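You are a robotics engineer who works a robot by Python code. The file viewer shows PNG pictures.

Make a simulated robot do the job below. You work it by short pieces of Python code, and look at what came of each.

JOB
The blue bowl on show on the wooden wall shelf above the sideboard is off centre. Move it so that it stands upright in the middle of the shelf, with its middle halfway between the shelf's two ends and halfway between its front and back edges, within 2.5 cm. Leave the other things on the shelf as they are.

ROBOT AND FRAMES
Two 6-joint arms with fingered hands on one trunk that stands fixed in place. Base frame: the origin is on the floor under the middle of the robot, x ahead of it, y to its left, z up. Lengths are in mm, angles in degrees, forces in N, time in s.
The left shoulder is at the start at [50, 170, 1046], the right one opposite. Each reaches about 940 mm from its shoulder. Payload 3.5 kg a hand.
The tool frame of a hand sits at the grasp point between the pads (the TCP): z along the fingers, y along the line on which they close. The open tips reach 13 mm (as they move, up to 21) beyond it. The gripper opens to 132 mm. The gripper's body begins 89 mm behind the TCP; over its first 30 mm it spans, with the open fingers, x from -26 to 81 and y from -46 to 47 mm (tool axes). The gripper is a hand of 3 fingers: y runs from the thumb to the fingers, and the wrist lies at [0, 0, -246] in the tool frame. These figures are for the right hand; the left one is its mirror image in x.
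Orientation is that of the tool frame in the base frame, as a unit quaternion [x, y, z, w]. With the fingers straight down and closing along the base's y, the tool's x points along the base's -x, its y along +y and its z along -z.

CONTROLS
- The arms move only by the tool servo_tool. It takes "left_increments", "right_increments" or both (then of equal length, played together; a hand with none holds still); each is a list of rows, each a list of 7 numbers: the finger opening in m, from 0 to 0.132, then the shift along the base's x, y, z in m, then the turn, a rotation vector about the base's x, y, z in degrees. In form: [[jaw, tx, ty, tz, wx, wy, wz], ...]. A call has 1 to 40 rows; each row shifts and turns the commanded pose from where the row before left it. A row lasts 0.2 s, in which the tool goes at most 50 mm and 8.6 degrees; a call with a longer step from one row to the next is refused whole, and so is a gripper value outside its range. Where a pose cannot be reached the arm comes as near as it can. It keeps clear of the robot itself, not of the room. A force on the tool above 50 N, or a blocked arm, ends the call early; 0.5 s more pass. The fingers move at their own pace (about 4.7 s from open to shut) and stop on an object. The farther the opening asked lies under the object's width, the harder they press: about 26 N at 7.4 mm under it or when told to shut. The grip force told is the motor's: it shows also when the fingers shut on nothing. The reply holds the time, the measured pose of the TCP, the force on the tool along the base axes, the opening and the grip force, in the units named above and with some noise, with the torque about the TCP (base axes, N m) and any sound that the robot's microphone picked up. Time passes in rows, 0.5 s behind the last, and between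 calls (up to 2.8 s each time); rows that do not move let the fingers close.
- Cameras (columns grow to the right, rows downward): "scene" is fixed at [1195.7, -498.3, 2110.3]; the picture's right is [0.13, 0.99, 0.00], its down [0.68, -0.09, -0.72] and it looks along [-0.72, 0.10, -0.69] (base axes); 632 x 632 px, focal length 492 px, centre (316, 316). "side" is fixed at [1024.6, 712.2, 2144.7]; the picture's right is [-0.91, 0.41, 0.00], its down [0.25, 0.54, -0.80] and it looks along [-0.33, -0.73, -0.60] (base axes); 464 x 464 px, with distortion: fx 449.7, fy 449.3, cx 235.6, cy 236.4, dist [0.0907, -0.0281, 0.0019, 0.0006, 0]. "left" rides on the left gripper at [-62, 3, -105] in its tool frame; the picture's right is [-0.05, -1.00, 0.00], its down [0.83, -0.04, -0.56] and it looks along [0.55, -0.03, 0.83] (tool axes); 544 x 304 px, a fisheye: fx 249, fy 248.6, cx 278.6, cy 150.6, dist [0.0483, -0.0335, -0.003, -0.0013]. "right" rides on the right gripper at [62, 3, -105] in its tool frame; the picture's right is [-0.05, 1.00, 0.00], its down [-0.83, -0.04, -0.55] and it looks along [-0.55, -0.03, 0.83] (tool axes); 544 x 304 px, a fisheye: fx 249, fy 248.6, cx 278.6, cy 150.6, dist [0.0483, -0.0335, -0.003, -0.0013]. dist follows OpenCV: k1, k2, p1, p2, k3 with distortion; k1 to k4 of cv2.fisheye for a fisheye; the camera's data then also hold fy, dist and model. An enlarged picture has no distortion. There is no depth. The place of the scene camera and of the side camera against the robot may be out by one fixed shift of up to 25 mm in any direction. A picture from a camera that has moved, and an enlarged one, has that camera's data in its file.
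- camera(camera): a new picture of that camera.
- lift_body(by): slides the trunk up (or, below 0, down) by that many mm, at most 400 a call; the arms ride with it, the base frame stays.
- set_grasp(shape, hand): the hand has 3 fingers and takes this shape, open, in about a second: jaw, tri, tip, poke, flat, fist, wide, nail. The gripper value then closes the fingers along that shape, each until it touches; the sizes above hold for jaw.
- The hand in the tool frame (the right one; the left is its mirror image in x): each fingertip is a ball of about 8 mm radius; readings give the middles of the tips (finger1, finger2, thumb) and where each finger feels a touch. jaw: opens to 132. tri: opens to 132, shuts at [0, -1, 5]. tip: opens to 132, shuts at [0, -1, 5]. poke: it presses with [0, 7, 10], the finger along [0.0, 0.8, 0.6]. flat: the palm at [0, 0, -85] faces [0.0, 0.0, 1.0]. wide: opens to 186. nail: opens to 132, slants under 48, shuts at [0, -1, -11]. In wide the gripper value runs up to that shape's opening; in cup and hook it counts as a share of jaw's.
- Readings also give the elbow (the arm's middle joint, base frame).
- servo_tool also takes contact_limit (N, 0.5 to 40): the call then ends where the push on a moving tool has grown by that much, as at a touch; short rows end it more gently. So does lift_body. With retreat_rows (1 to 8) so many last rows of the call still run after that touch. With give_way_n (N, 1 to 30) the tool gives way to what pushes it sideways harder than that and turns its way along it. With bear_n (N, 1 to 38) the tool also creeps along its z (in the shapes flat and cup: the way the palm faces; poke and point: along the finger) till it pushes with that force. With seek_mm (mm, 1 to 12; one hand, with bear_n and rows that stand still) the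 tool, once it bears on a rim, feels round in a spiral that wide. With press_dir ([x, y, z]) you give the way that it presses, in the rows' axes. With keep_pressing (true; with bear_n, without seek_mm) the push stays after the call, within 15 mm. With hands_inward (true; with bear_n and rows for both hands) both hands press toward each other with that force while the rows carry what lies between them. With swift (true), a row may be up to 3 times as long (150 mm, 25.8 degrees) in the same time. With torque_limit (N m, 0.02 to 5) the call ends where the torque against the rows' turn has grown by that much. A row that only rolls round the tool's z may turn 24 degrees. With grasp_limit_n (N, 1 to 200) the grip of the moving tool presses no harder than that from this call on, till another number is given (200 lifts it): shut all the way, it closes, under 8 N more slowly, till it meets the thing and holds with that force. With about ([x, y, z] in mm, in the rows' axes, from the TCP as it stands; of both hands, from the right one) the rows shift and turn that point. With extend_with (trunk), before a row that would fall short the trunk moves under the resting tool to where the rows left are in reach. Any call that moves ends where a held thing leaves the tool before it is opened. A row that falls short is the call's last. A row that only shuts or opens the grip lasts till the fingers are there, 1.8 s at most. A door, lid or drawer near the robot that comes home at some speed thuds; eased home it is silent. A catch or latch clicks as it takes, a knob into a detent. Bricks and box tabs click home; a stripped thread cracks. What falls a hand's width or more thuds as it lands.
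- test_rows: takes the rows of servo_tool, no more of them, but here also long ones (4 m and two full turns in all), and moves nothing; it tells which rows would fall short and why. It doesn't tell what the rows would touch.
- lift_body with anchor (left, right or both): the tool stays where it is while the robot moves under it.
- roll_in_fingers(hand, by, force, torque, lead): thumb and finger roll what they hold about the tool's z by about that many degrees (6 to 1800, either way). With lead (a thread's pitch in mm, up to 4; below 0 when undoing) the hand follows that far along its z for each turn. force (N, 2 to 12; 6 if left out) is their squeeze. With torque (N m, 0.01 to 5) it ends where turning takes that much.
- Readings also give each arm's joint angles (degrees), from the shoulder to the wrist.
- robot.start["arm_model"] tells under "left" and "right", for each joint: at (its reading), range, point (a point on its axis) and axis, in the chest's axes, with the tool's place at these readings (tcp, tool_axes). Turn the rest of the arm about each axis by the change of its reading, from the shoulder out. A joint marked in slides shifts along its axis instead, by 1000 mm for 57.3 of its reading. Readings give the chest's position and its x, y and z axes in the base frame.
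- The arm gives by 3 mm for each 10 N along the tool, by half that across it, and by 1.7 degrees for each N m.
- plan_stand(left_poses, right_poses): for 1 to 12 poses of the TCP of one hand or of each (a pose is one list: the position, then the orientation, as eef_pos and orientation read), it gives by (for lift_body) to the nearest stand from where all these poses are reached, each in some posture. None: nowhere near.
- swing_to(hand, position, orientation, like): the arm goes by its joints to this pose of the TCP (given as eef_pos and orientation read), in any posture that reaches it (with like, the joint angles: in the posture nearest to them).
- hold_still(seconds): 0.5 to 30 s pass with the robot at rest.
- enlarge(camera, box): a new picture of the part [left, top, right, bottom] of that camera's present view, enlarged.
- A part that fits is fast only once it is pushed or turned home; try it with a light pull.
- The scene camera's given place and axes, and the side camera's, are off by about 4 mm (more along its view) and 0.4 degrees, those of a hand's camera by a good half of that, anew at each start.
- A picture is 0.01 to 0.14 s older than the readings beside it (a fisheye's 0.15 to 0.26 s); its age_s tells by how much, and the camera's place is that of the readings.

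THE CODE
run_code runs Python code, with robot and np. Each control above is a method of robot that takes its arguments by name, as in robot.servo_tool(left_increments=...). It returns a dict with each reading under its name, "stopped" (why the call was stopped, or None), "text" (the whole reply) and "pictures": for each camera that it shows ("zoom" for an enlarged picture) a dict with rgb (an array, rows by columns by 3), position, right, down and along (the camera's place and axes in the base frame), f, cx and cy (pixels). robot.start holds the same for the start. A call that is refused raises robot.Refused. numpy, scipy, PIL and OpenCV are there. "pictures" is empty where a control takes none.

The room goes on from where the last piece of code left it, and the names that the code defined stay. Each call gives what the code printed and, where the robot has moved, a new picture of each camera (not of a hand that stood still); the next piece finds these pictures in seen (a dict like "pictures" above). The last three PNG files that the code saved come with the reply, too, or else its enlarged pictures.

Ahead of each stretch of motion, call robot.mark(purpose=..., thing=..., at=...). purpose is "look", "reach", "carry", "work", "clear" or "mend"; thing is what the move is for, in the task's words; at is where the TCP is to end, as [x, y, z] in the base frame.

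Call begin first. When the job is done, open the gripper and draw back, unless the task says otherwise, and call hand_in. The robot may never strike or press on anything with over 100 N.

Request:
begin()

```text
The code runs in /workdir/runs/start0.
clock: 0.0
left_eef_pos: [683.6, 170.0, 1086.2]
left_orientation: [0.0, 1.0, 0.0, 0.0]
left_ft_force: [0.3, -0.1, -0.2]
left_ft_torque: [0.0, -0.01, -0.03]
left_finger_gap: 131.9
left_grip_force: 0.1
left_shape: jaw
left_fingertips: [[-11.6, 73.9, 4.1], [11.8, 73.6, 5.1], [-0.1, -74.8, 3.9]]
left_joint angles: [0.0, 114.4, 0.0, 15.7, 0.0, -114.4, 90.0]
left_elbow: [590.5, 169.3, 1293.2]
right_eef_pos: [682.5, -170.6, 1079.2]
right_orientation: [0.0, 1.0, 0.0, 0.0]
right_ft_force: [1.2, 0.3, 0.0]
right_ft_torque: [-0.01, 0.01, 0.0]
right_finger_gap: 131.8
right_grip_force: 0.0
right_shape: jaw
right_fingertips: [[11.6, 74.7, 5.3], [-12.3, 74.1, 4.6], [0.4, -74.5, 3.8]]
right_joint angles: [0.0, 113.9, 0.0, 15.6, 0.0, -113.9, -90.0]
right_elbow: [591.1, -169.9, 1286.4]
trunk travel left (down, up): [-531.0, 179.0]
chest position: [-0.5, 0.6, 1045.8]
chest axes: [[1.0, 0.0, -0.0004], [0.0, 1.0, 0.0], [0.0004, 0.0, 1.0]]
at 0 s; pictures: scene, right, left, side
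```

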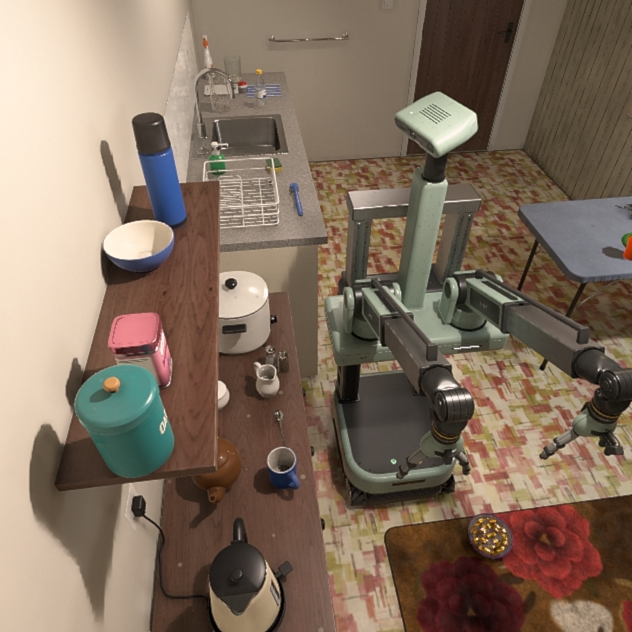

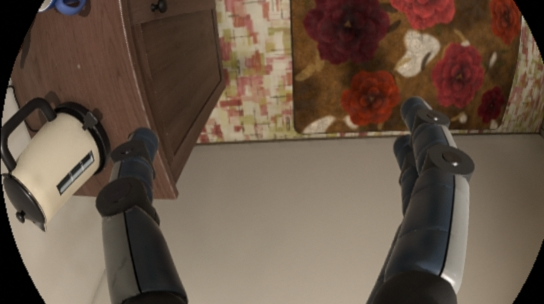

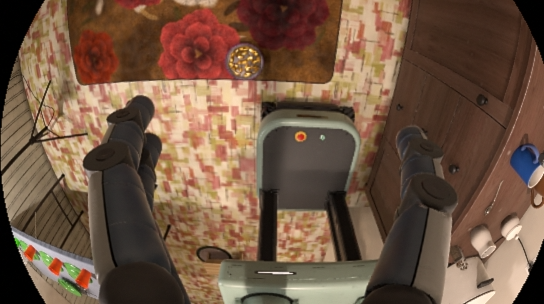

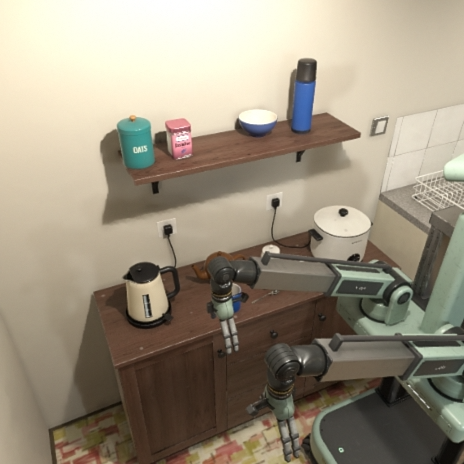

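```python
from PIL import Image
import json
print(robot.start.keys())
print(robot.start["arm_model"])
for k,v in robot.start["pictures"].items():
    print(k,{a:b for a,b in v.items() if a!='rgb'})
Z={}
def enl(name,cam,box):
    r=robot.enlarge(camera=cam,box=box)
    p=r['pictures']['zoom']; Z[name]=p
    print(name,p['rgb'].shape,{a:b for a,b in p.items() if a!='rgb'})
    Image.fromarray(p['rgb']).save(name+'.png')
enl('s1','scene',[90,160,240,310])
enl('s2','scene',[40,320,240,520])
enl('d1','side',[220,40,380,200])
```

```text
dict_keys(['stopped', 'text', 'clock', 'left_eef_pos', 'left_orientation', 'left_ft_force', 'left_ft_torque', 'left_finger_gap', 'left_grip_force', 'left_shape', 'left_fingertips', 'left_joint angles', 'left_elbow', 'right_eef_pos', 'right_orientation', 'right_ft_force', 'right_ft_torque', 'right_finger_gap', 'right_grip_force', 'right_shape', 'right_fingertips', 'right_joint angles', 'right_elbow', 'trunk travel left (down, up)', 'chest position', 'chest axes', 'pictures', 'arm_model'])
{'left': {'at': [-0.02, 114.41, 0.01, 15.72, -0.05, -114.38, 90.02], 'range': [[-107.0, 107.0], [38.0, 138.0], [0.0, 0.0], [0.0, 16.0], [-164.0, 164.0], [-115.0, 115.0], [-172.0, 172.0]], 'point': [[49.6, 170.0, -129.3], [49.6, 170.0, 0.7], [322.7, 169.9, 124.8], [590.7, 169.8, 246.6], [590.7, 169.8, 246.6], [681.8, 169.8, 287.9], [681.8, 169.8, 222.9]], 'axis': [[-0.0004, 0.0, 1.0], [-0.0003, -1.0, 0.0], [0.0, 0.0, 0.0], [0.9104, -0.0003, 0.4136], [-0.9104, 0.0003, -0.4136], [0.0, -1.0, -0.0007], [-0.0009, -0.0007, 1.0]], 'slides': [False, False, False, True, False, False, False], 'tcp': [682.0, 170.0, 41.6], 'tool_axes': [[-1.0, -0.0004, -0.0009], [-0.0004, 1.0, 0.0007], [0.0009, 0.0007, -1.0]]}, 'right': {'at': [0.0, 113.93, 0.0, 15.55, 0.0, -113.94, -90.0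], 'range': [[-107.0, 107.0], [38.0, 138.0], [0.0, 0.0], [0.0, 16.0], [-164.0, 164.0], [-115.0, 115.0], [-172.0, 172.0]], 'point': [[49.6, -170.0, -129.3], [49.6, -170.0, 0.7], [323.7, -170.0, 122.5], [590.1, -170.0, 240.9], [590.1, -170.0, 240.9], [681.4, -170.0, 281.5], [681.5, -170.0, 216.5]], 'axis': [[0.0004, 0.0, -1.0], [0.0, -1.0, 0.0], [0.0, 0.0, 0.0], [0.9138, 0.0, 0.4061], [0.9138, 0.0, 0.4061], [-0.0001, -1.0, 0.0001], [0.0004, -0.0001, -1.0]], 'slides': [False, False, False, True, False, False, False], 'tcp': [681.5, -170.0, 35.1], 'tool_axes': [[-1.0, 0.0001, -0.0004], [0.0001, 1.0, -0.0001], [0.0004, -0.0001, -1.0]]}}
scene {'position': array([1195.7, -498.3, 2110.3]), 'right': array([0.1322, 0.9912, 0.    ]), 'down': array([ 0.6846, -0.0913, -0.7232]), 'along': array([-0.7169,  0.0956, -0.6906]), 'f': 491.7, 'cx': 316.0, 'cy': 316.0, 'age_s': 0.073}
right {'position': array([ 621. , -166.8, 1185.1]), 'right': array([0.052 , 0.9986, 0.0012]), 'down': array([ 0.8311, -0.0439,  0.5544]), 'along': array([ 0.5537, -0.0278, -0.8323]), 'f': 249.0, 'cx': 278.6, 'cy': 150.6, 'fy': 248.6, 'dist': array([ 0.0483, -0.0335, -0.003 , -0.0013]), 'model': 'fisheye', 'age_s': 0.213}
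left {'position': array([ 744.9,  171.3, 1190.3]), 'right': array([ 5.240e-02, -9.986e-01,  7.000e-04]), 'down': array([-0.8303, -0.0432,  0.5557]), 'along': array([-0.5549, -0.0297, -0.8313]), 'f': 249.0, 'cx': 278.6, 'cy': 150.6, 'fy': 248.6, 'dist': array([ 0.0483, -0.0335, -0.003 , -0.0013]), 'model': 'fisheye', 'age_s': 0.242}
side {'position': array([1024.6,  712.2, 2144.7]), 'right': array([-0.9105,  0.4135,  0.    ]), 'down': array([ 0.2466,  0.543 , -0.8027]), 'along': array([-0.3319, -0.7309, -0.5964]), 'f': 449.7, 'cx': 235.6, 'cy': 236.4, 'fy': 449.3, 'dist': array([ 0.0907, -0.0281,  0.0019,  0.0006,  0.    ]), 'model': 'radial', 'age_s': 0.098}
s1 (632, 632, 3) {'position': array([1195.7, -498.3, 2110.3]), 'right': array([0.1322, 0.9912, 0.    ]), 'down': array([ 0.6846, -0.0913, -0.7232]), 'along': array([-0.7169,  0.0956, -0.6906]), 'f': 2071.7, 'cx': 952.2, 'cy': 657.3, 'age_s': 0.073}
s2 (632, 632, 3) {'position': array([1195.7, -498.3, 2110.3]), 'right': array([0.1322, 0.9912, 0.    ]), 'down': array([ 0.6846, -0.0913, -0.7232]), 'along': array([-0.7169,  0.0956, -0.6906]), 'f': 1553.8, 'cx': 872.2, 'cy': -12.6, 'age_s': 0.073}
d1 (464, 464, 3) {'position': array([1024.6,  712.2, 2144.7]), 'right': array([-0.9105,  0.4135,  0.    ]), 'down': array([ 0.2466,  0.543 , -0.8027]), 'along': array([-0.3319, -0.7309, -0.5964]), 'f': 1315.6, 'cx': 45.4, 'cy': 568.5, 'age_s': 0.098}
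at 0 s; pictures: s1.png, s2.png, d1.png
```

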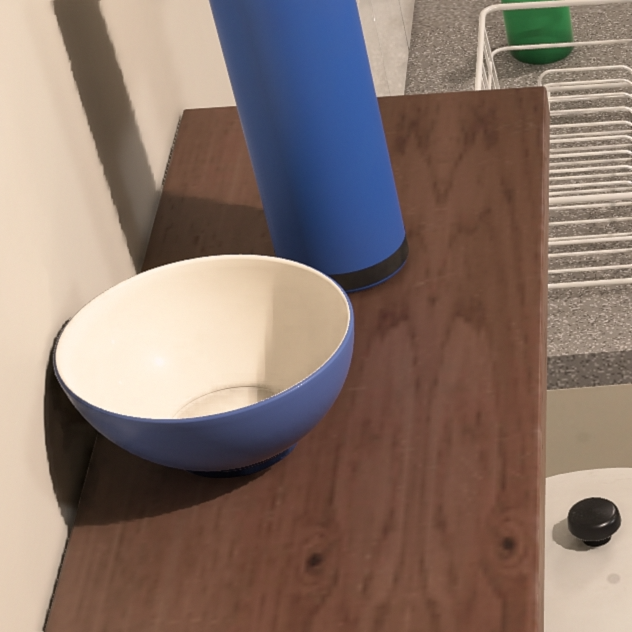

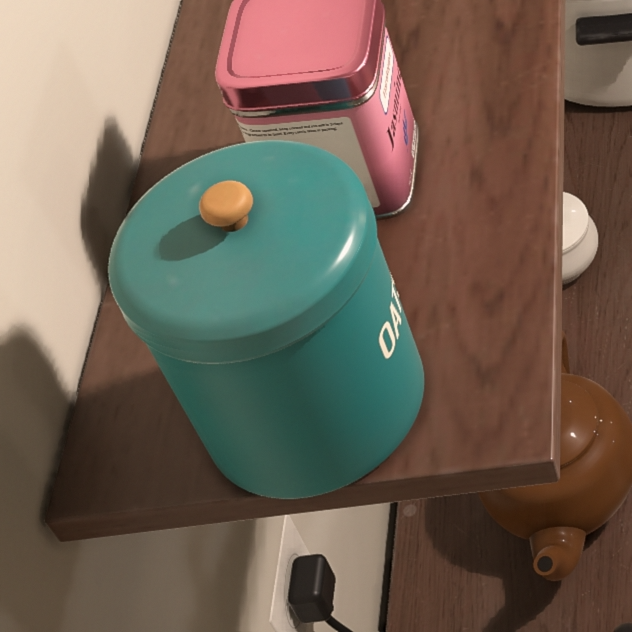

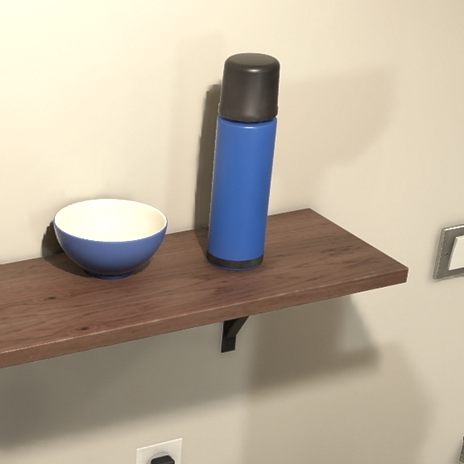

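```python
enl('d2','side',[100,100,210,210])
enl('d3','side',[225,90,295,160])
enl('d4','side',[300,90,380,170])
```

```text
d2 (464, 464, 3) {'position': array([1024.6,  712.2, 2144.7]), 'right': array([-0.9105,  0.4135,  0.    ]), 'down': array([ 0.2466,  0.543 , -0.8027]), 'along': array([-0.3319, -0.7309, -0.5964]), 'f': 1908.8, 'cx': 571.4, 'cy': 575.6, 'age_s': 0.098}
d3 (464, 464, 3) {'position': array([1024.6,  712.2, 2144.7]), 'right': array([-0.9105,  0.4135,  0.    ]), 'down': array([ 0.2466,  0.543 , -0.8027]), 'along': array([-0.3319, -0.7309, -0.5964]), 'f': 2993.5, 'cx': 70.2, 'cy': 969.8, 'age_s': 0.098}
d4 (464, 464, 3) {'position': array([1024.6,  712.2, 2144.7]), 'right': array([-0.9105,  0.4135,  0.    ]), 'down': array([ 0.2466,  0.543 , -0.8027]), 'along': array([-0.3319, -0.7309, -0.5964]), 'f': 2628.4, 'cx': -371.9, 'cy': 848.7, 'age_s': 0.098}
at 0 s; pictures: d2.png, d3.png, d4.png
```

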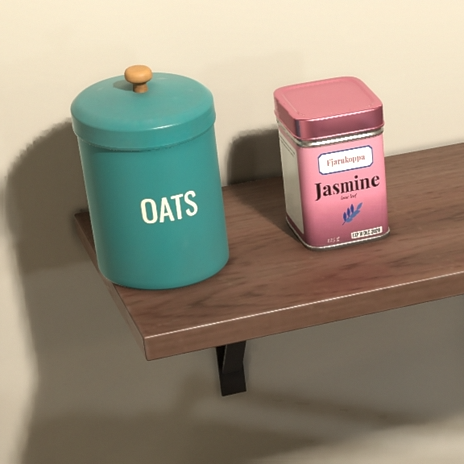

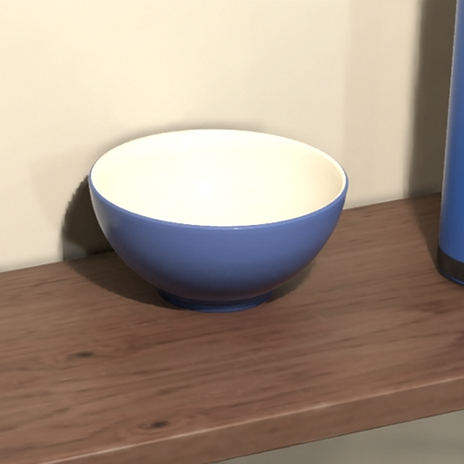

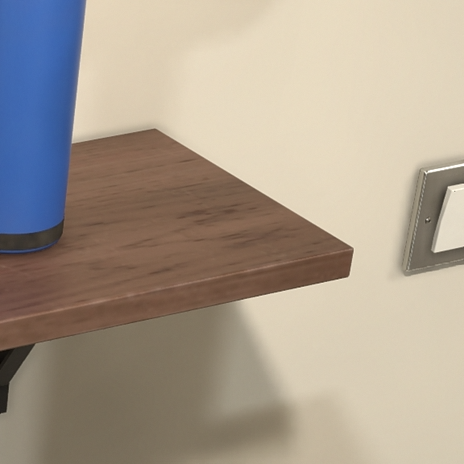

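```python
import cv2
from scipy.optimize import least_squares
from scipy.spatial.transform import Rotation as R
def ray(p,u,v):
    if 'dist' in p:
        K=np.array([[p['f'],0,p['cx']],[0,p['fy'],p['cy']],[0,0,1.]])
        pt=np.array([[[u,v]]],float)
        if p['model']=='fisheye': x,y=cv2.fisheye.undistortPoints(pt,K,np.array(p['dist']))[0,0]
        else: x,y=cv2.undistortPoints(pt,K,np.array(p['dist']))[0,0]
    else: x,y=(u-p['cx'])/p['f'],(v-p['cy'])/p['f']
    d=p['right']*x+p['down']*y+p['along']
    return np.array(p['position'],float),d/np.linalg.norm(d)
def proj(p,X):
    X=np.atleast_2d(X)-p['position']
    c=np.stack([X@p['right'],X@p['down'],X@p['along']],1)
    if 'dist' in p:
        K=np.array([[p['f'],0,p['cx']],[0,p['fy'],p['cy']],[0,0,1.]])
        if p['model']=='fisheye': return cv2.fisheye.projectPoints(c[None],np.zeros(3),np.zeros(3),K,np.array(p['dist']))[0][0]
        return cv2.projectPoints(c,np.zeros(3),np.zeros(3),K,np.array(p['dist']))[0][:,0]
    return np.stack([p['cx']+p['f']*c[:,0]/c[:,2],p['cy']+p['f']*c[:,1]/c[:,2]],1)
def tri(*obs):
    A=np.zeros((3,3));b=np.zeros(3);rs=[ray(Z[n] if isinstance(n,str) else n,u,v) for n,u,v in obs]
    for o,d in rs:
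        M=np.eye(3)-np.outer(d,d);A+=M;b+=M@o
    X=np.linalg.solve(A,b)
    return X.round(1),[round(float(np.linalg.norm(np.cross(X-o,d))),1) for o,d in rs]
def onz(n,u,v,z):
    o,d=ray(Z[n] if isinstance(n,str) else n,u,v); return (o+d*(z-o[2])/d[2]).round(1)
print('far back',tri(('s1',184,109),('d4',156,128)))
print('far front',tri(('s1',546,87),('d4',353,249)))
print('near front',tri(('s2',555,459),('d2',144,337)))
print('near back',tri(('s2',46,521),('d2',74,212)))
print('knot1',tri(('s1',315,560),('d3',85,354)))
print('knot2',tri(('s1',508,544),('d3',159,424)))
print('knob',tri(('s2',226,201),('d2',138,73)))
rim_s=[(55,352),(75,311),(135,275),(240,254),(310,268),(345,294),(353,320),(340,352),(290,392),(230,412),(160,421),(100,411),(65,385)]
rim_d=[(89,178),(110,150),(160,133),(215,129),(280,136),(330,156),(348,182),(330,207),(280,222),(230,227),(170,222),(120,208)]
def circ(c,r,n=720):
    t=np.linspace(0,2*np.pi,n);return np.stack([c[0]+r*np.cos(t),c[1]+r*np.sin(t),np.full(n,c[2])],1)
def res(q):
    out=[]
    for n,pts in (('s1',rim_s),('d3',rim_d)):
        for u,v in pts:
            o,d=ray(Z[n],u,v);X=o+d*(q[2]-o[2])/d[2]
            out.append(np.hypot(*(X[:2]-q[:2]))-q[3])
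    return out
s=least_squares(res,[300,-800,1450,70]);print(s.x,np.round(s.fun,1))
```

```text
far back (array([-112.2, -840.6, 1415.7]), [4.7, 4.7])
far front (array([-110.6, -601.3, 1416. ]), [4.3, 4.3])
near front (array([ 788.9, -600.5, 1415.4]), [2.2, 2.2])
near back (array([ 789.5, -840. , 1415.3]), [2.2, 2.2])
knot1 (array([ 365.9, -713.8, 1415.9]), [3.4, 3.4])
knot2 (array([ 366.2, -616.8, 1416. ]), [3.4, 3.4])
knob (array([ 741.6, -719.5, 1577. ]), [2.6, 2.6])
[ 252.31477826 -766.88037619 1480.94823738   74.91832388] [ 1.6  6.5  7.2  7.3  3.8  2.   0.6 -1.7 -4.  -6.7 -5.2 -3.2 -1.8  6.1
  2.5 -0.8 -4.7 -7.4 -8.3 -5.5 -1.   0.1  2.5  4.   6.1]
at 0 s; pictures: none, as the robot has not moved
```

```python
enl('h1','scene',[385,385,490,490])
enl('h2','scene',[527,375,632,480])
enl('h3','side',[190,280,270,360])
st=robot.start
def tips(st,h):
    return np.array(st[h+'_eef_pos'])+R.from_quat(st[h+'_orientation']).apply(np.array(st[h+'_fingertips']))
for n,h in (('h1','right'),('h2','left'),('h3','right')):
    uv=proj(Z[n],tips(st,h));print(n,uv.round(1))
    im=Z[n]['rgb'].copy()
    for (u,v),X in zip(uv,tips(st,h)):
        rr=8*Z[n]['f']/((X-Z[n]['position'])@Z[n]['along'])
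        cv2.circle(im,(int(u),int(v)),int(rr),(0,255,255),1)
    Image.fromarray(im).resize((928,928),Image.LANCZOS).save(n+'.png')
```

```text
h1 (632, 632, 3) {'position': array([1195.7, -498.3, 2110.3]), 'right': array([0.1322, 0.9912, 0.    ]), 'down': array([ 0.6846, -0.0913, -0.7232]), 'along': array([-0.7169,  0.0956, -0.6906]), 'f': 2959.6, 'cx': -415.3, 'cy': -415.3, 'age_s': 0.073}
h2 (632, 632, 3) {'position': array([1195.7, -498.3, 2110.3]), 'right': array([0.1322, 0.9912, 0.    ]), 'down': array([ 0.6846, -0.0913, -0.7232]), 'along': array([-0.7169,  0.0956, -0.6906]), 'f': 2959.6, 'cx': -1270.0, 'cy': -355.1, 'age_s': 0.073}
h3 (464, 464, 3) {'position': array([1024.6,  712.2, 2144.7]), 'right': array([-0.9105,  0.4135,  0.    ]), 'down': array([ 0.2466,  0.543 , -0.8027]), 'along': array([-0.3319, -0.7309, -0.5964]), 'f': 2612.6, 'cx': 264.2, 'cy': -251.1, 'age_s': 0.098}
h1 [[447.3 510.2]
 [467.8 567.2]
 [ 74.1 583.7]]
h2 [[468.4 510. ]
 [433.5 457.9]
 [ 89.  529.2]]
h3 [[240.7 395.9]
 [197.6 409.5]
 [113.  206.3]]
at 0 s; pictures: h1.png, h2.png, h3.png
```

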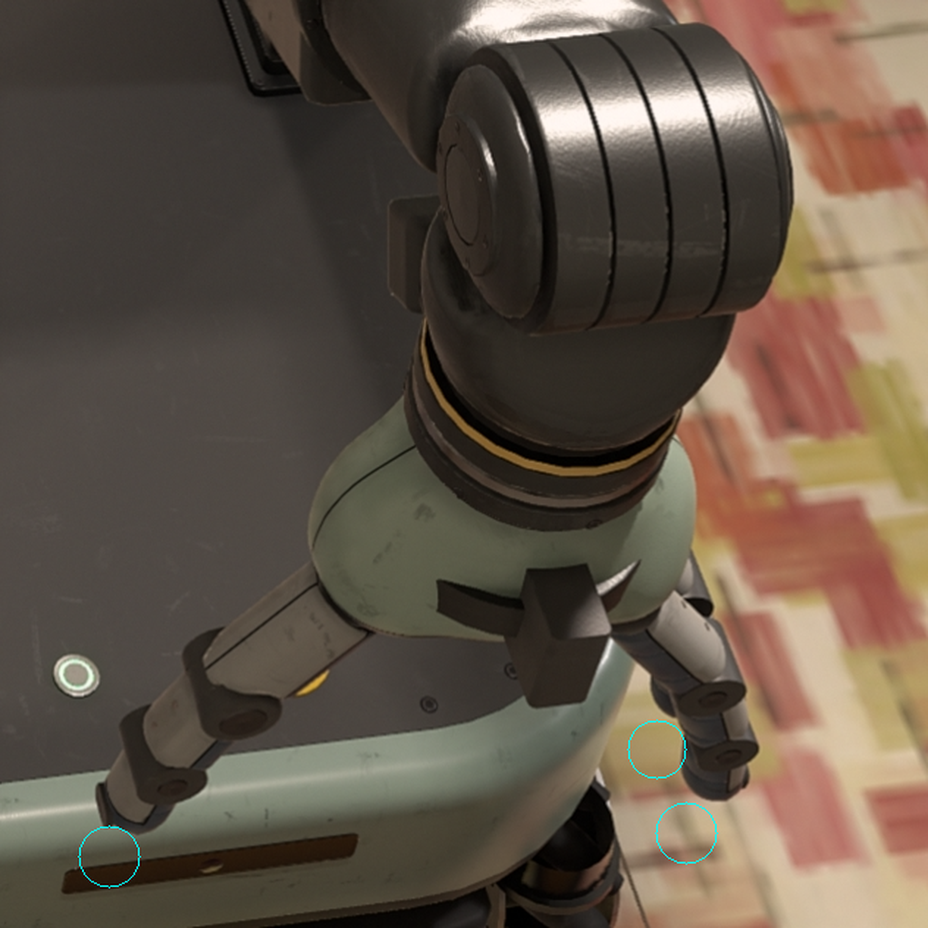

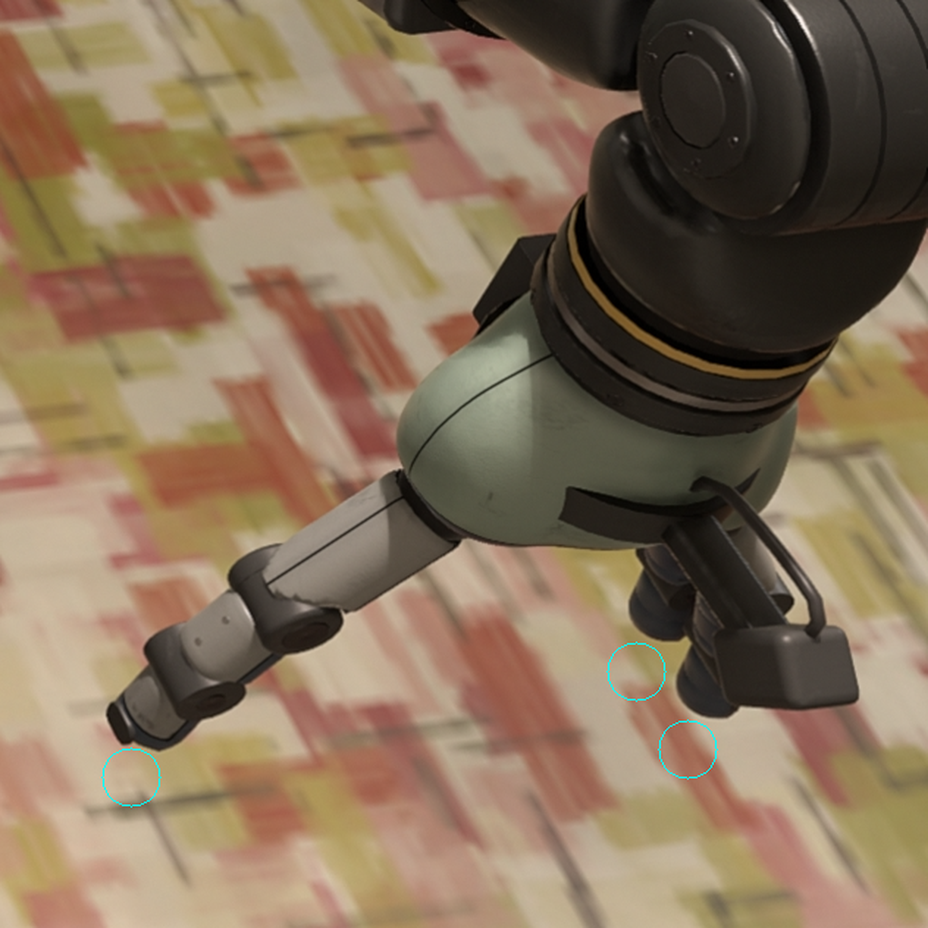

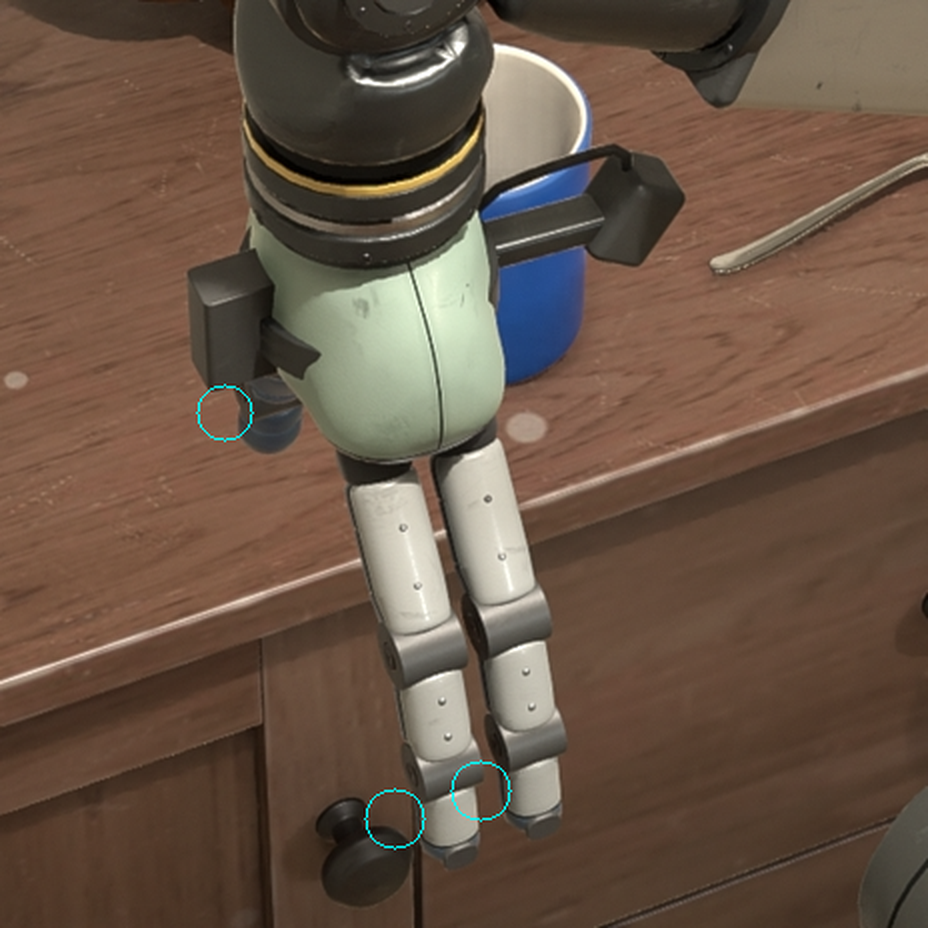

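```python
enl('h4','side',[240,384,320,464])
enl('h5','scene',[330,255,500,425])
enl('h6','side',[290,20,370,140])
for n,h in (('h4','left'),):
    uv=proj(Z[n],tips(st,h));print(n,uv.round(1))
    im=Z[n]['rgb'].copy()
    for (u,v),X in zip(uv,tips(st,h)):
        rr=8*Z[n]['f']/((X-Z[n]['position'])@Z[n]['along'])
        cv2.circle(im,(int(u),int(v)),int(rr),(0,255,255),1)
    Image.fromarray(im).resize((928,928),Image.LANCZOS).save(n+'.png')
```

```text
h4 (464, 464, 3) {'position': array([1024.6,  712.2, 2144.7]), 'right': array([-0.9105,  0.4135,  0.    ]), 'down': array([ 0.2466,  0.543 , -0.8027]), 'along': array([-0.3319, -0.7309, -0.5964]), 'f': 2641.9, 'cx': -25.2, 'cy': -849.6, 'age_s': 0.098}
h5 (632, 632, 3) {'position': array([1195.7, -498.3, 2110.3]), 'right': array([0.1322, 0.9912, 0.    ]), 'down': array([ 0.6846, -0.0913, -0.7232]), 'along': array([-0.7169,  0.0956, -0.6906]), 'f': 1828.0, 'cx': -52.0, 'cy': 226.8, 'age_s': 0.073}
h6 (464, 464, 3) {'position': array([1024.6,  712.2, 2144.7]), 'right': array([-0.9105,  0.4135,  0.    ]), 'down': array([ 0.2466,  0.543 , -0.8027]), 'along': array([-0.3319, -0.7309, -0.5964]), 'f': 1777.6, 'cx': -136.1, 'cy': 841.5, 'age_s': 0.098}
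h4 [[233.5 409.9]
 [282.6 387.6]
 [ 96.7 107. ]]
at 0 s; pictures: h5.png, h6.png, h4.png
```

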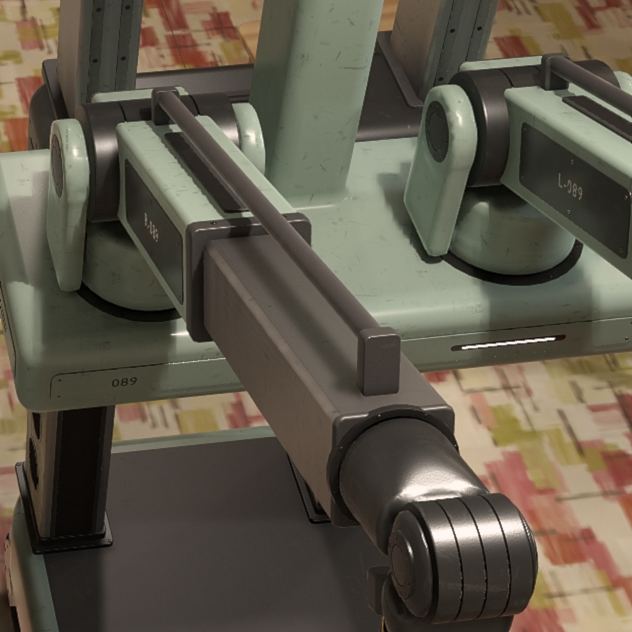

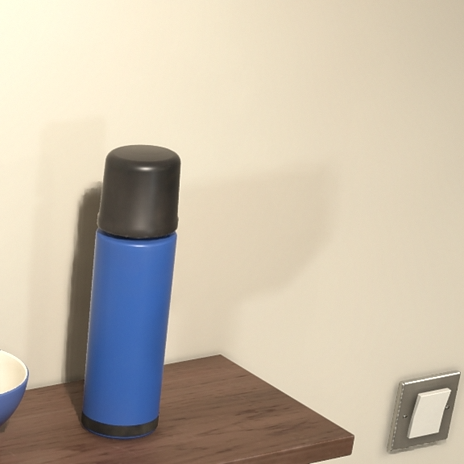

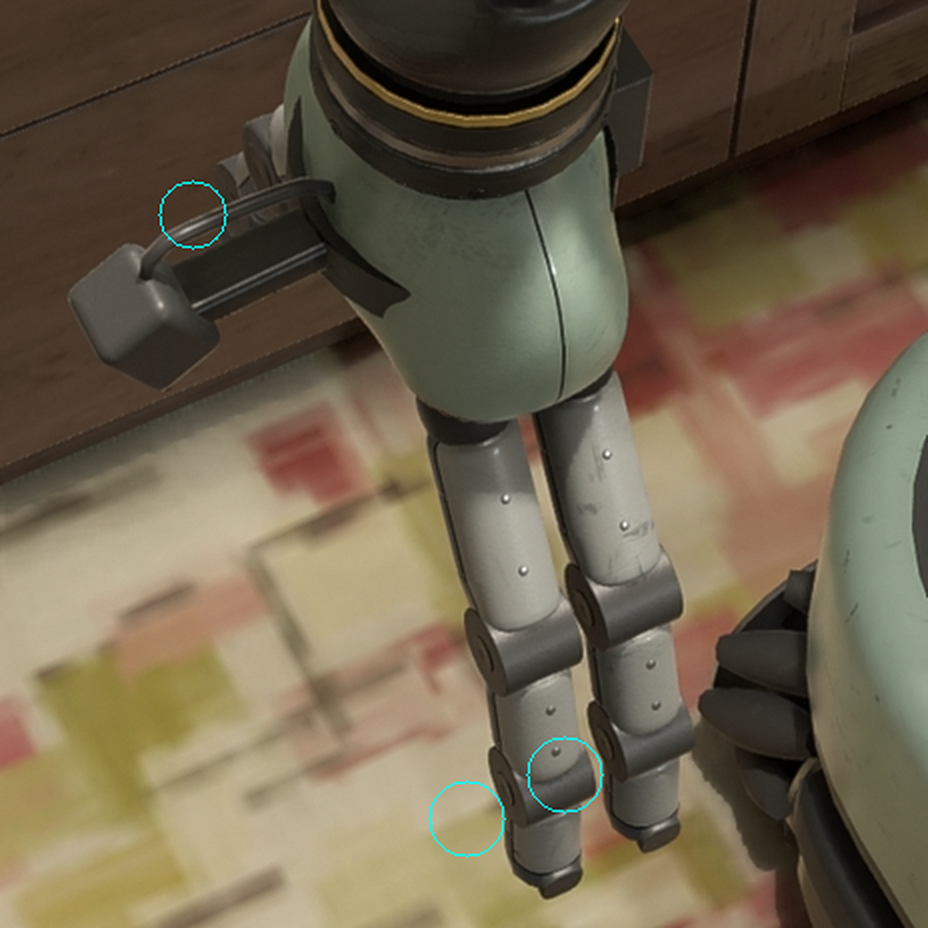

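```python
def corr(p,q):
    which=0 if abs(p['position'][0]-1195.7)<1 else 1
    d=q[0:3]+q[3+6*which:6+6*which]; r=R.from_rotvec(np.radians(q[6+6*which:9+6*which]))
    o=dict(p);o['position']=p['position']+d
    for k in('right','down','along'):o[k]=r.apply(p[k])
    return o
tr,tl=tips(st,'right'),tips(st,'left')
a=632/928;b=.5
known=[('h1',tr[2],131*a,801*a),('h1',tr[1],716*a,769*a),('h2',tl[2],150*a,720*a),('h2',tl[1],659*a,611*a),('h2',tl[0],707*a,686*a),
('h3',tr[2],270*b,426*b),('h3',tr[1],451*b,834*b),('h3',tr[0],534*b,805*b),('h4',tl[0],545*b,856*b),('h4',tl[1],644*b,811*b)]
def res(q):
    C={n:corr(Z[n],q) for n in Z}
    out=list(q[0:3]/15)+list(q[3:6]/4)+list(q[6:9]/.3)+list(q[9:12]/4)+list(q[12:15]/.3)
    def e(n,X,u,v,s):
        o,d=ray(C[n],u,v);w=np.array(X)-o;out.extend((w-d*(w@d))/s)
    for n,X,u,v in known:e(n,X,u,v,1.5)
    x0,x1,y0,y1,z,yaw=q[15:21]
    c=np.array([(x0+x1)/2,(y0+y1)/2,z]);rr=R.from_euler('z',yaw,degrees=True)
    P=lambda x,y:c+rr.apply(np.array([x,y,z])-c)
    for X,obs in ((P(x0,y0),[('s1',184,109),('d4',156,128)]),(P(x0,y1),[('s1',546,87),('d4',353,249)]),(P(x1,y1),[('s2',555,459),('d2',144,337)]),(P(x1,y0),[('s2',46,521),('d2',74,212)])):
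        for n,u,v in obs:e(n,X,u,v,1.)
    for n,pts in (('s1',rim_s),('d3',rim_d)):
        for u,v in pts:
            o,d=ray(C[n],u,v);X=o+d*(q[23]-o[2])/d[2]
            out.append((np.hypot(*(X[:2]-q[21:23]))-q[24])/1.5)
    # wrist hubs, shoulder hubs (unknown half widths)
    e('h1',np.array(st['right_eef_pos'])+[0,-q[25],246],458*a,178*a,2)
    e('h2',np.array(st['left_eef_pos'])+[0,-q[25],246],689*a,101*a,2)
    e('h5',[49.3,-169.5-q[26],1046.5],57,165,2)
    e('h5',[49.3,170.5-q[26],1046.5],436,132,2)
    return np.array(out)
q0=np.r_[np.zeros(15),-111,789,-840,-600,1415,0,252,-767,1481,73,35,70]
s=least_squares(res,q0);Q=s.x
np.set_printoptions(suppress=True,precision=1,linewidth=150)
print(Q[:15].round(2));print('shelf',Q[15:21]);print('bowl',Q[21:25],Q[25:]);print(s.fun)
print('sd',np.sqrt(np.diag(np.linalg.inv(s.jac.T@s.jac)))[15:])
C={n:corr(Z[n],Q) for n in Z}
zs=Q[19]
print('flask base',[onz(C['s1'],u,v,zs) for u,v in((352,293),(390,280),(408,255))],[onz(C['h6'],u,v,zs) for u,v in((83,427),(120,440),(157,428))])
print('foot',[onz(C['s1'],u,v,zs) for u,v in((195,474),(235,476),(275,465),(292,450))],[onz(C['d3'],u,v,zs) for u,v in((162,298),(185,309),(215,312),(245,309),(271,298))])
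print('tin',[onz(C['d2'],u,v,zs) for u,v in((388,235),(310,251))])
# finger joints in the tool frame
def onx(p,u,v,x):
    o,d=ray(p,u,v);return o+d*(x-o[0])/d[0]
pr=np.array(st['right_eef_pos'])
for nm,u,v,dx in(('th mid',243,719,11),('th dist',176,786,10),('f mid',716,698,22),('f dist',733,755,21)):
    print(nm,(onx(C['h1'],u*a,v*a,pr[0]+dx)-pr)*[-1,1,-1])
```

```text
[  9.6 -12.8 -11.3  -0.6   0.9  -1.2   0.2  -0.   -0.1   1.3  -1.8   0.4  -0.1   0.2  -0. ]
shelf [ -93.6  801.1 -845.  -608.2 1411.7    0. ]
bowl [ 273.4 -771.  1479.8   74.1] [33.7 86.2]
[ 0.6 -0.9 -0.8 -0.1  0.2 -0.3  0.6 -0.1 -0.4  0.3 -0.5  0.1 -0.4  0.5 -0.1 -0.8  0.6  0.5  0.  -0.8 -0.3 -0.4  0.6  0.5  0.1 -0.4 -0.3  0.4  0.1
 -0.1 -0.7  0.   0.2  0.4 -0.  -0.1 -0.1  0.4 -0.3  0.1 -0.3  0.1  0.1 -0.3  0.1  0.2 -0.  -0.4  0.2 -0.1 -0.2  0.  -0.2 -0.  -0.4  0.2  0.3  0.1
  0.3 -0.1  0.4 -0.3  0.4 -0.3 -0.1  0.2 -0.2  0.1 -0.2 -0.2  0.9  0.   0.1 -0.7 -0.1  0.4  0.5  0.6 -0.5  0.2  0.4 -0.4  0.2 -0.2  0.2 -0.2 -0.2
 -0.6  0.   1.  -0.4 -0.3 -0.7 -0.2  1.4 -0.2 -1.   0.2  0.2  0.1 -0.1 -0.1  0.1 -0.2  0.1  0.3]
sd [3.3 1.9 2.9 2.3 2.3 0.1 2.5 2.7 2.3 0.4 1.9 2.4]
flask base [array([ 140. , -719.3, 1411.7]), array([ 129. , -698. , 1411.7]), array([ 103. , -688.9, 1411.7])] [array([ 141.4, -737.2, 1411.7]), array([ 124. , -694.8, 1411.7]), array([  75.2, -704.7, 1411.7])]
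foot [array([ 301.8, -788.9, 1411.7]), array([ 306.3, -767.8, 1411.7]), array([ 299.5, -747.8, 1411.7]), array([ 287.6, -740.1, 1411.7])] [array([ 307.9, -770.8, 1411.7]), array([ 302.5, -751.5, 1411.7]), array([ 288.5, -740.6, 1411.7]), array([ 270.8, -737.2, 1411.7]), array([ 249.9, -744.7, 1411.7])]
tin [array([ 570.9, -693.7, 1411.7]), array([ 639.8, -692.6, 1411.7])]
th mid [-11.  -56.7 -49.8]
th dist [-10.  -69.2 -18.4]
f mid [-22.   59.2 -52. ]
f dist [-21.   71.2 -19.7]
at 0 s; pictures: none, as the robot has not moved
```

```python
bc=Q[21:24].copy(); goal=np.array([(Q[15]+Q[16])/2,(Q[17]+Q[18])/2])
sil=[('d3',u,v) for u,v in [(93,205),(103,232),(122,260),(145,281),(344,205),(333,233),(313,260),(290,280),(216,301)]]+[('s1',u,v) for u,v in [(354,345),(345,385),(322,420),(290,448),(240,467),(190,471),(140,458),(100,430)]]
def prof(d,k): return 74.1-k[0]*d-k[1]*d**2/100-k[2]*d**4/1e6
dd=np.linspace(0,60,121)
def rs(k):
    out=[]
    for n,u,v in sil:
        o,d=ray(C[n],u,v);X=o+np.outer((bc[2]-dd-o[2])/d[2],d)
        out.append(np.min(np.hypot(*(X[:,:2]-bc[:2]).T)-prof(dd,k)))
    return out
s2=least_squares(rs,[.1,.7,.5]);kk=s2.x;print(kk.round(3).tolist(),s2.fun)
print([(d,round(prof(d,kk),1)) for d in range(0,61,5)])
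# surface cloud
t=np.radians(np.arange(0,360,1.));D=np.arange(1,55,1.)
S=np.array([[prof(d,kk)*np.cos(t),prof(d,kk)*np.sin(t),-d+0*t] for d in D]).transpose(0,2,1).reshape(-1,3)
from scipy.spatial import cKDTree
T=cKDTree(S)
def Rt(tilt,head=0):
    c,s_=np.cos(np.radians(tilt)),np.sin(np.radians(tilt))
    return R.from_euler('z',head,degrees=True)*R.from_matrix(np.array([[0,s_,-c],[1,0,0],[0,-c,-s_]]).T)
base=np.array([30,-90.]);ch=np.array([[30,-90],[58,-51],[70,-19],[74.5,4.5]]);rad=[11,10,9,8]
def finger(ang,x,sg):
    c,s_=np.cos(np.radians(ang)),np.sin(np.radians(ang));P=(ch-base)@np.array([[c,-s_],[s_,c]])+base
    u=np.linspace(0,3,61);y=np.interp(u,range(4),P[:,0]);z=np.interp(u,range(4),P[:,1])
    return np.stack([x+0*u,sg*y,z],1),np.interp(u,range(4),rad),u
for tilt in(15,25,35):
  for dy in(4,12):
    for dep in(14,20,26):
        line=f'{tilt} dy{dy} dep{dep}: '
        for x,sg in((0,-1),(12,1),(-12,1)):
            for ang in np.arange(16,-15,-.2):
                P,r_,u=finger(ang,x,sg);W=Rt(tilt).apply(P)+[0,dy,-dep];dist,ix=T.query(W);g=dist-r_
                if g.min()<0:
                    i=g.argmin();n=(S[ix[i]]-W[i])/dist[i]
                    line+=f'| u{u[i]:.2f} y{S[ix[i]][1]:.0f} z{S[ix[i]][2]:.0f} n({n[1]:.2f},{n[2]:.2f}) tip{abs(P[-1,1]):.0f} ';break
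        print(line)
```

```text
[0.066, 0.51, 1.124] [ 0.3 -0.   0.1  1.3  0.3  0.1 -0.4  0.3 -0.3  0.6  0.4 -0.4  0.1 -0.8  0.2 -0.1 -1.3]
[(0, np.float64(74.1)), (5, np.float64(73.6)), (10, np.float64(72.9)), (15, np.float64(71.9)), (20, np.float64(70.6)), (25, np.float64(68.8)), (30, np.float64(66.6)), (35, np.float64(63.8)), (40, np.float64(60.4)), (45, np.float64(56.2)), (50, np.float64(51.0)), (55, np.float64(44.7)), (60, np.float64(37.2))]
15 dy4 dep14: | u1.45 y39 z-2 n(-0.55,0.13) tip87 | u1.55 y37 z-14 n(-0.56,0.23) tip82 | u2.20 y18 z-1 n(-0.21,-0.43) tip85 
15 dy4 dep20: | u1.45 y39 z-8 n(-0.54,0.14) tip86 | u1.60 y35 z-20 n(-0.50,0.30) tip80 | u1.55 y35 z-1 n(-0.47,-0.31) tip89 
15 dy4 dep26: | u1.40 y39 z-13 n(-0.56,0.22) tip85 | u1.60 y34 z-26 n(-0.49,0.33) tip77 | u1.30 y41 z-1 n(-0.55,0.12) tip90 
15 dy12 dep14: | u1.75 y37 z-5 n(-0.46,0.14) tip82 | u2.35 y24 z-20 n(-0.31,0.29) tip77 | u2.40 y20 z-1 n(-0.22,-0.26) tip83 
15 dy12 dep20: | u1.75 y36 z-11 n(-0.46,0.15) tip81 | u2.30 y25 z-25 n(-0.26,0.39) tip75 | u1.75 y35 z-1 n(-0.47,-0.07) tip84 
15 dy12 dep26: | u1.75 y36 z-16 n(-0.43,0.28) tip79 | u2.30 y23 z-31 n(-0.35,0.44) tip72 | u1.65 y37 z-5 n(-0.54,0.07) tip84 
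25 dy4 dep14: | u1.65 y32 z-1 n(-0.47,-0.25) tip88 | u1.40 y42 z-6 n(-0.53,0.12) tip84 | u2.45 y10 z-1 n(-0.11,-0.43) tip85 
25 dy4 dep20: | u1.35 y40 z-1 n(-0.55,-0.04) tip90 | u1.40 y42 z-12 n(-0.53,0.15) tip83 | u1.85 y24 z-1 n(-0.23,-0.51) tip88 
25 dy4 dep26: | u0.80 y54 z-1 n(-0.70,-0.17) tip90 | u1.40 y41 z-17 n(-0.51,0.29) tip81 | u1.50 y34 z-1 n(-0.39,-0.40) tip91 
25 dy12 dep14: | u1.70 y37 z-1 n(-0.47,-0.08) tip84 | u1.75 y39 z-11 n(-0.48,0.20) tip78 | u2.50 y15 z-1 n(-0.25,-0.34) tip83 
25 dy12 dep20: | u1.60 y39 z-4 n(-0.52,0.12) tip83 | u1.75 y38 z-17 n(-0.48,0.23) tip76 | u1.90 y28 z-1 n(-0.41,-0.37) tip85 
25 dy12 dep26: | u1.55 y40 z-9 n(-0.55,0.17) tip82 | u1.70 y38 z-22 n(-0.51,0.32) tip74 | u1.60 y36 z-1 n(-0.49,-0.16) tip87 
35 dy4 dep14: | u1.85 y25 z-1 n(-0.34,-0.45) tip87 | u1.45 y40 z-1 n(-0.49,-0.11) tip87 | u2.50 y6 z-1 n(-0.09,-0.47) tip84 
35 dy4 dep20: | u1.60 y32 z-1 n(-0.35,-0.34) tip90 | u1.20 y46 z-1 n(-0.57,0.07) tip87 | u2.15 y14 z-1 n(-0.10,-0.39) tip87 
35 dy4 dep26: | u1.35 y38 z-1 n(-0.48,-0.22) tip93 | u0.80 y55 z-1 n(-0.69,-0.10) tip88 | u1.75 y23 z-1 n(-0.29,-0.52) tip91 
35 dy12 dep14: | u1.90 y30 z-1 n(-0.40,-0.25) tip84 | u1.60 y41 z-3 n(-0.59,0.14) tip80 | u2.55 y13 z-1 n(-0.12,-0.36) tip84 
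35 dy12 dep20: | u1.65 y36 z-1 n(-0.51,-0.11) tip85 | u1.55 y42 z-8 n(-0.60,0.18) tip79 | u2.20 y19 z-1 n(-0.24,-0.25) tip85 
35 dy12 dep26: | u1.35 y42 z-1 n(-0.60,-0.04) tip86 | u1.50 y43 z-13 n(-0.62,0.23) tip77 | u1.75 y29 z-1 n(-0.36,-0.42) tip88
at 0 s; pictures: none, as the robot has not moved
```

```python
M=robot.start['arm_model']['right']
def fk(q,chest):
    Rm=np.eye(3);p=np.zeros(3)
    for i in range(7):
        d=q[i]-M['at'][i];ax=np.array(M['axis'][i],float);pt=np.array(M['point'][i])
        if not ax.any():continue
        ax/=np.linalg.norm(ax)
        if M['slides'][i]: p=p+Rm@(ax*d*1000/57.3)
        else:
            r=R.from_rotvec(ax*np.radians(d)).as_matrix();p=p+Rm@(pt-r@pt);Rm=Rm@r
    return p+Rm@np.array(M['tcp'])+chest,R.from_matrix(Rm@np.array(M['tool_axes']).T)
def ik(P,Ro,chest,q0=(55,132,0,11,40,-90,-20)):
    def f(q):
        p,r=fk(q,chest);return np.r_[p-P,(r*Ro.inv()).as_rotvec()*300,q[2]]
    return least_squares(f,np.array(q0,float)).x
def Rg(tilt,head):
    c,s_=np.cos(np.radians(tilt)),np.sin(np.radians(tilt))
    return R.from_euler('z',head,degrees=True)*R.from_matrix(np.array([[-1,0,0],[0,s_,-c],[0,-c,-s_]]).T)
def out(head): return R.from_euler('z',head,degrees=True).apply([0,1,0])
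chest=np.array([-.5,.6,1045.8+175])
for head in(-10,-15,-20):
    print(head)
    for nm,c,r_,z in(('pre',bc,95,1515),('grasp',bc,69,1455),('lift',bc,69,1480),('over',goal,69,1480),('ret',goal,95,1515),('ret2',goal,190,1515)):
        P=np.r_[c[:2],z]+out(head)*r_
        print(nm,P,ik(P,Rg(47,head),chest))
```

```text
-10
pre [ 289.8 -677.4 1515. ] [  51.7  137.3    0.    12.8  -31.5 -103.3 -148.7]
grasp [ 285.3 -703.  1455. ] [  54.2  132.3   -0.    11.1  -29.6  -98.1 -147.6]
lift [ 285.3 -703.  1480. ] [  54.2  134.    -0.    12.1  -29.7  -99.6 -148.5]
over [ 365.7 -658.7 1480. ] [  43.1  132.8    0.    12.9  -35.9 -102.9 -140.9]
ret [ 370.3 -633.  1515. ] [  40.4  135.8   -0.    13.8  -37.9 -106.5 -141.2]
ret2 [ 386.7 -539.5 1515. ] [  29.1  138.4   -0.    12.2  -44.6 -113.5 -136.9]
-15
pre [ 297.9 -679.2 1515. ] [  49.9  136.2    0.    13.5  -35.4 -104.9 -144. ]
grasp [ 291.2 -704.3 1455. ] [  52.5  131.4   -0.    11.8  -33.3  -99.9 -142.8]
lift [ 291.2 -704.3 1480. ] [  52.5  133.     0.    12.7  -33.5 -101.3 -143.8]
over [ 371.6 -660.  1480. ] [  41.9  131.7   -0.    13.7  -39.  -104.9 -136.5]
ret [ 378.3 -634.8 1515. ] [  39.1  134.6    0.    14.6  -41.  -108.4 -136.8]
ret2 [ 402.9 -543.1 1515. ] [  28.   136.4    0.    13.4  -47.2 -115.1 -132.2]
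-20
pre [ 305.8 -681.7 1515. ] [  48.4  135.     0.    14.3  -38.8 -106.7 -139.5]
grasp [ 297.  -706.1 1455. ] [  51.1  130.4    0.    12.5  -36.6 -101.8 -138.2]
lift [ 297.  -706.1 1480. ] [  51.1  132.     0.    13.5  -36.9 -103.2 -139.2]
over [ 377.4 -661.8 1480. ] [  40.9  130.6   -0.    14.5  -41.8 -107.  -132.2]
ret [ 386.2 -637.3 1515. ] [  38.1  133.3   -0.    15.5  -43.7 -110.3 -132.5]
ret2 [ 418.7 -548.1 1515. ] [  27.3  134.5    0.    14.6  -49.3 -116.8 -127.7]
at 0 s; pictures: none, as the robot has not moved
```

```python
head=-15
Ppre=np.r_[bc[:2],1508]+out(head)*90; Rpre=Rg(47,head)
def rows_from(poses,P0,R0,jaws):
    rows=[]
    for (P,Ro),j in zip(poses,jaws):
        rows.append([float(j)]+list((P-P0)/1000)+list((Ro*R0.inv()).as_rotvec(degrees=True)));P0,R0=P,Ro
    return [[float(v) for v in r] for r in rows]
def ease(n):
    u=np.arange(1,n+1)/n;return u*u*(3-2*u)
robot.mark(purpose='reach',thing='blue bowl',at=[float(v) for v in Ppre])
r=robot.lift_body(by=175);print(r['text'])
chest=np.array(r['chest position']);qa=np.array(r['right_joint angles'],float)
qb=ik(Ppre,Rpre,chest,(50,136,0,13,-35,-105,-144))
P0=np.array(r['right_eef_pos']);R0=R.from_quat(r['right_orientation'])
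e0=P0-fk(qa,chest)[0]
n=24
poses=[]
for u in ease(n):
    p,ro=fk(qa+(qb-qa)*u,chest);poses.append((p+e0*(1-u),ro))
rows=rows_from(poses,P0,R0,np.interp(range(n),[0,19],[.128,.04]))
print(qb,np.array([p for p,_ in poses]),max(np.linalg.norm(w[1:4]) for w in rows))
t=robot.test_rows(right_increments=rows);print(t['text'])
```

```text
clock: 2.6
left_eef_pos: [682.7, 171.3, 1259.7]
left_orientation: [0.0, 1.0, 0.0, 0.0]
left_ft_force: [0.4, -0.4, 0.3]
left_ft_torque: [0.0, 0.03, -0.01]
left_finger_gap: 131.9
left_grip_force: 0.1
left_shape: jaw
left_fingertips: [[-11.6, 73.9, 4.1], [11.8, 73.6, 5.1], [-0.1, -74.8, 3.9]]
left_joint angles: [0.0, 114.4, 0.0, 15.7, -0.1, -114.4, 90.0]
left_elbow: [589.4, 168.2, 1463.8]
right_eef_pos: [681.8, -170.4, 1254.2]
right_orientation: [0.0, 1.0, 0.0, -0.001]
right_ft_force: [-0.2, 0.0, -0.8]
right_ft_torque: [0.01, -0.01, -0.01]
right_finger_gap: 131.8
right_grip_force: 0.1
right_shape: jaw
right_fingertips: [[11.6, 74.7, 5.3], [-12.3, 74.1, 4.6], [0.4, -74.5, 3.8]]
right_joint angles: [0.0, 113.9, 0.0, 15.5, 0.0, -114.0, -90.0]
right_elbow: [589.1, -170.9, 1458.2]
trunk travel left (down, up): [-706.0, 4.0]
chest position: [0.3, -0.8, 1218.7]
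chest axes: [[1.0, 0.0, -0.0004], [0.0, 1.0, 0.0], [0.0004, 0.0, 1.0]]
[  50.4  135.8   -0.    13.4  -35.1 -104.4 -144.1] [[ 681.8 -173.9 1255.3]
 [ 681.5 -184.  1258.6]
 [ 680.7 -200.2 1263.9]
 [ 679.  -221.7 1271.1]
 [ 675.7 -247.9 1280. ]
 [ 670.4 -278.1 1290.4]
 [ 662.5 -311.4 1302.2]
 [ 651.6 -347.1 1315.2]
 [ 637.3 -384.2 1329.3]
 [ 619.6 -421.7 1344.3]
 [ 598.4 -458.7 1359.9]
 [ 574.  -494.4 1375.9]
 [ 546.9 -527.9 1392.1]
 [ 517.6 -558.6 1408.2]
 [ 486.9 -586.  1423.9]
 [ 455.7 -609.8 1439.1]
 [ 424.9 -629.8 1453.3]
 [ 395.4 -646.1 1466.5]
 [ 368.3 -659.  1478.2]
 [ 344.4 -668.8 1488.3]
 [ 324.5 -675.8 1496.6]
 [ 309.4 -680.5 1502.8]
 [ 299.9 -683.1 1506.7]
 [ 296.6 -684.  1508. ]] 0.04607340757895669
every row is in reach
right fingertips at the last pose, as now bent (base frame): [[298.0, -632.0, 1455.0], [322.0, -638.0, 1455.0], [282.0, -739.0, 1557.0]]
at 3 s; pictures: scene, right, left, side
```

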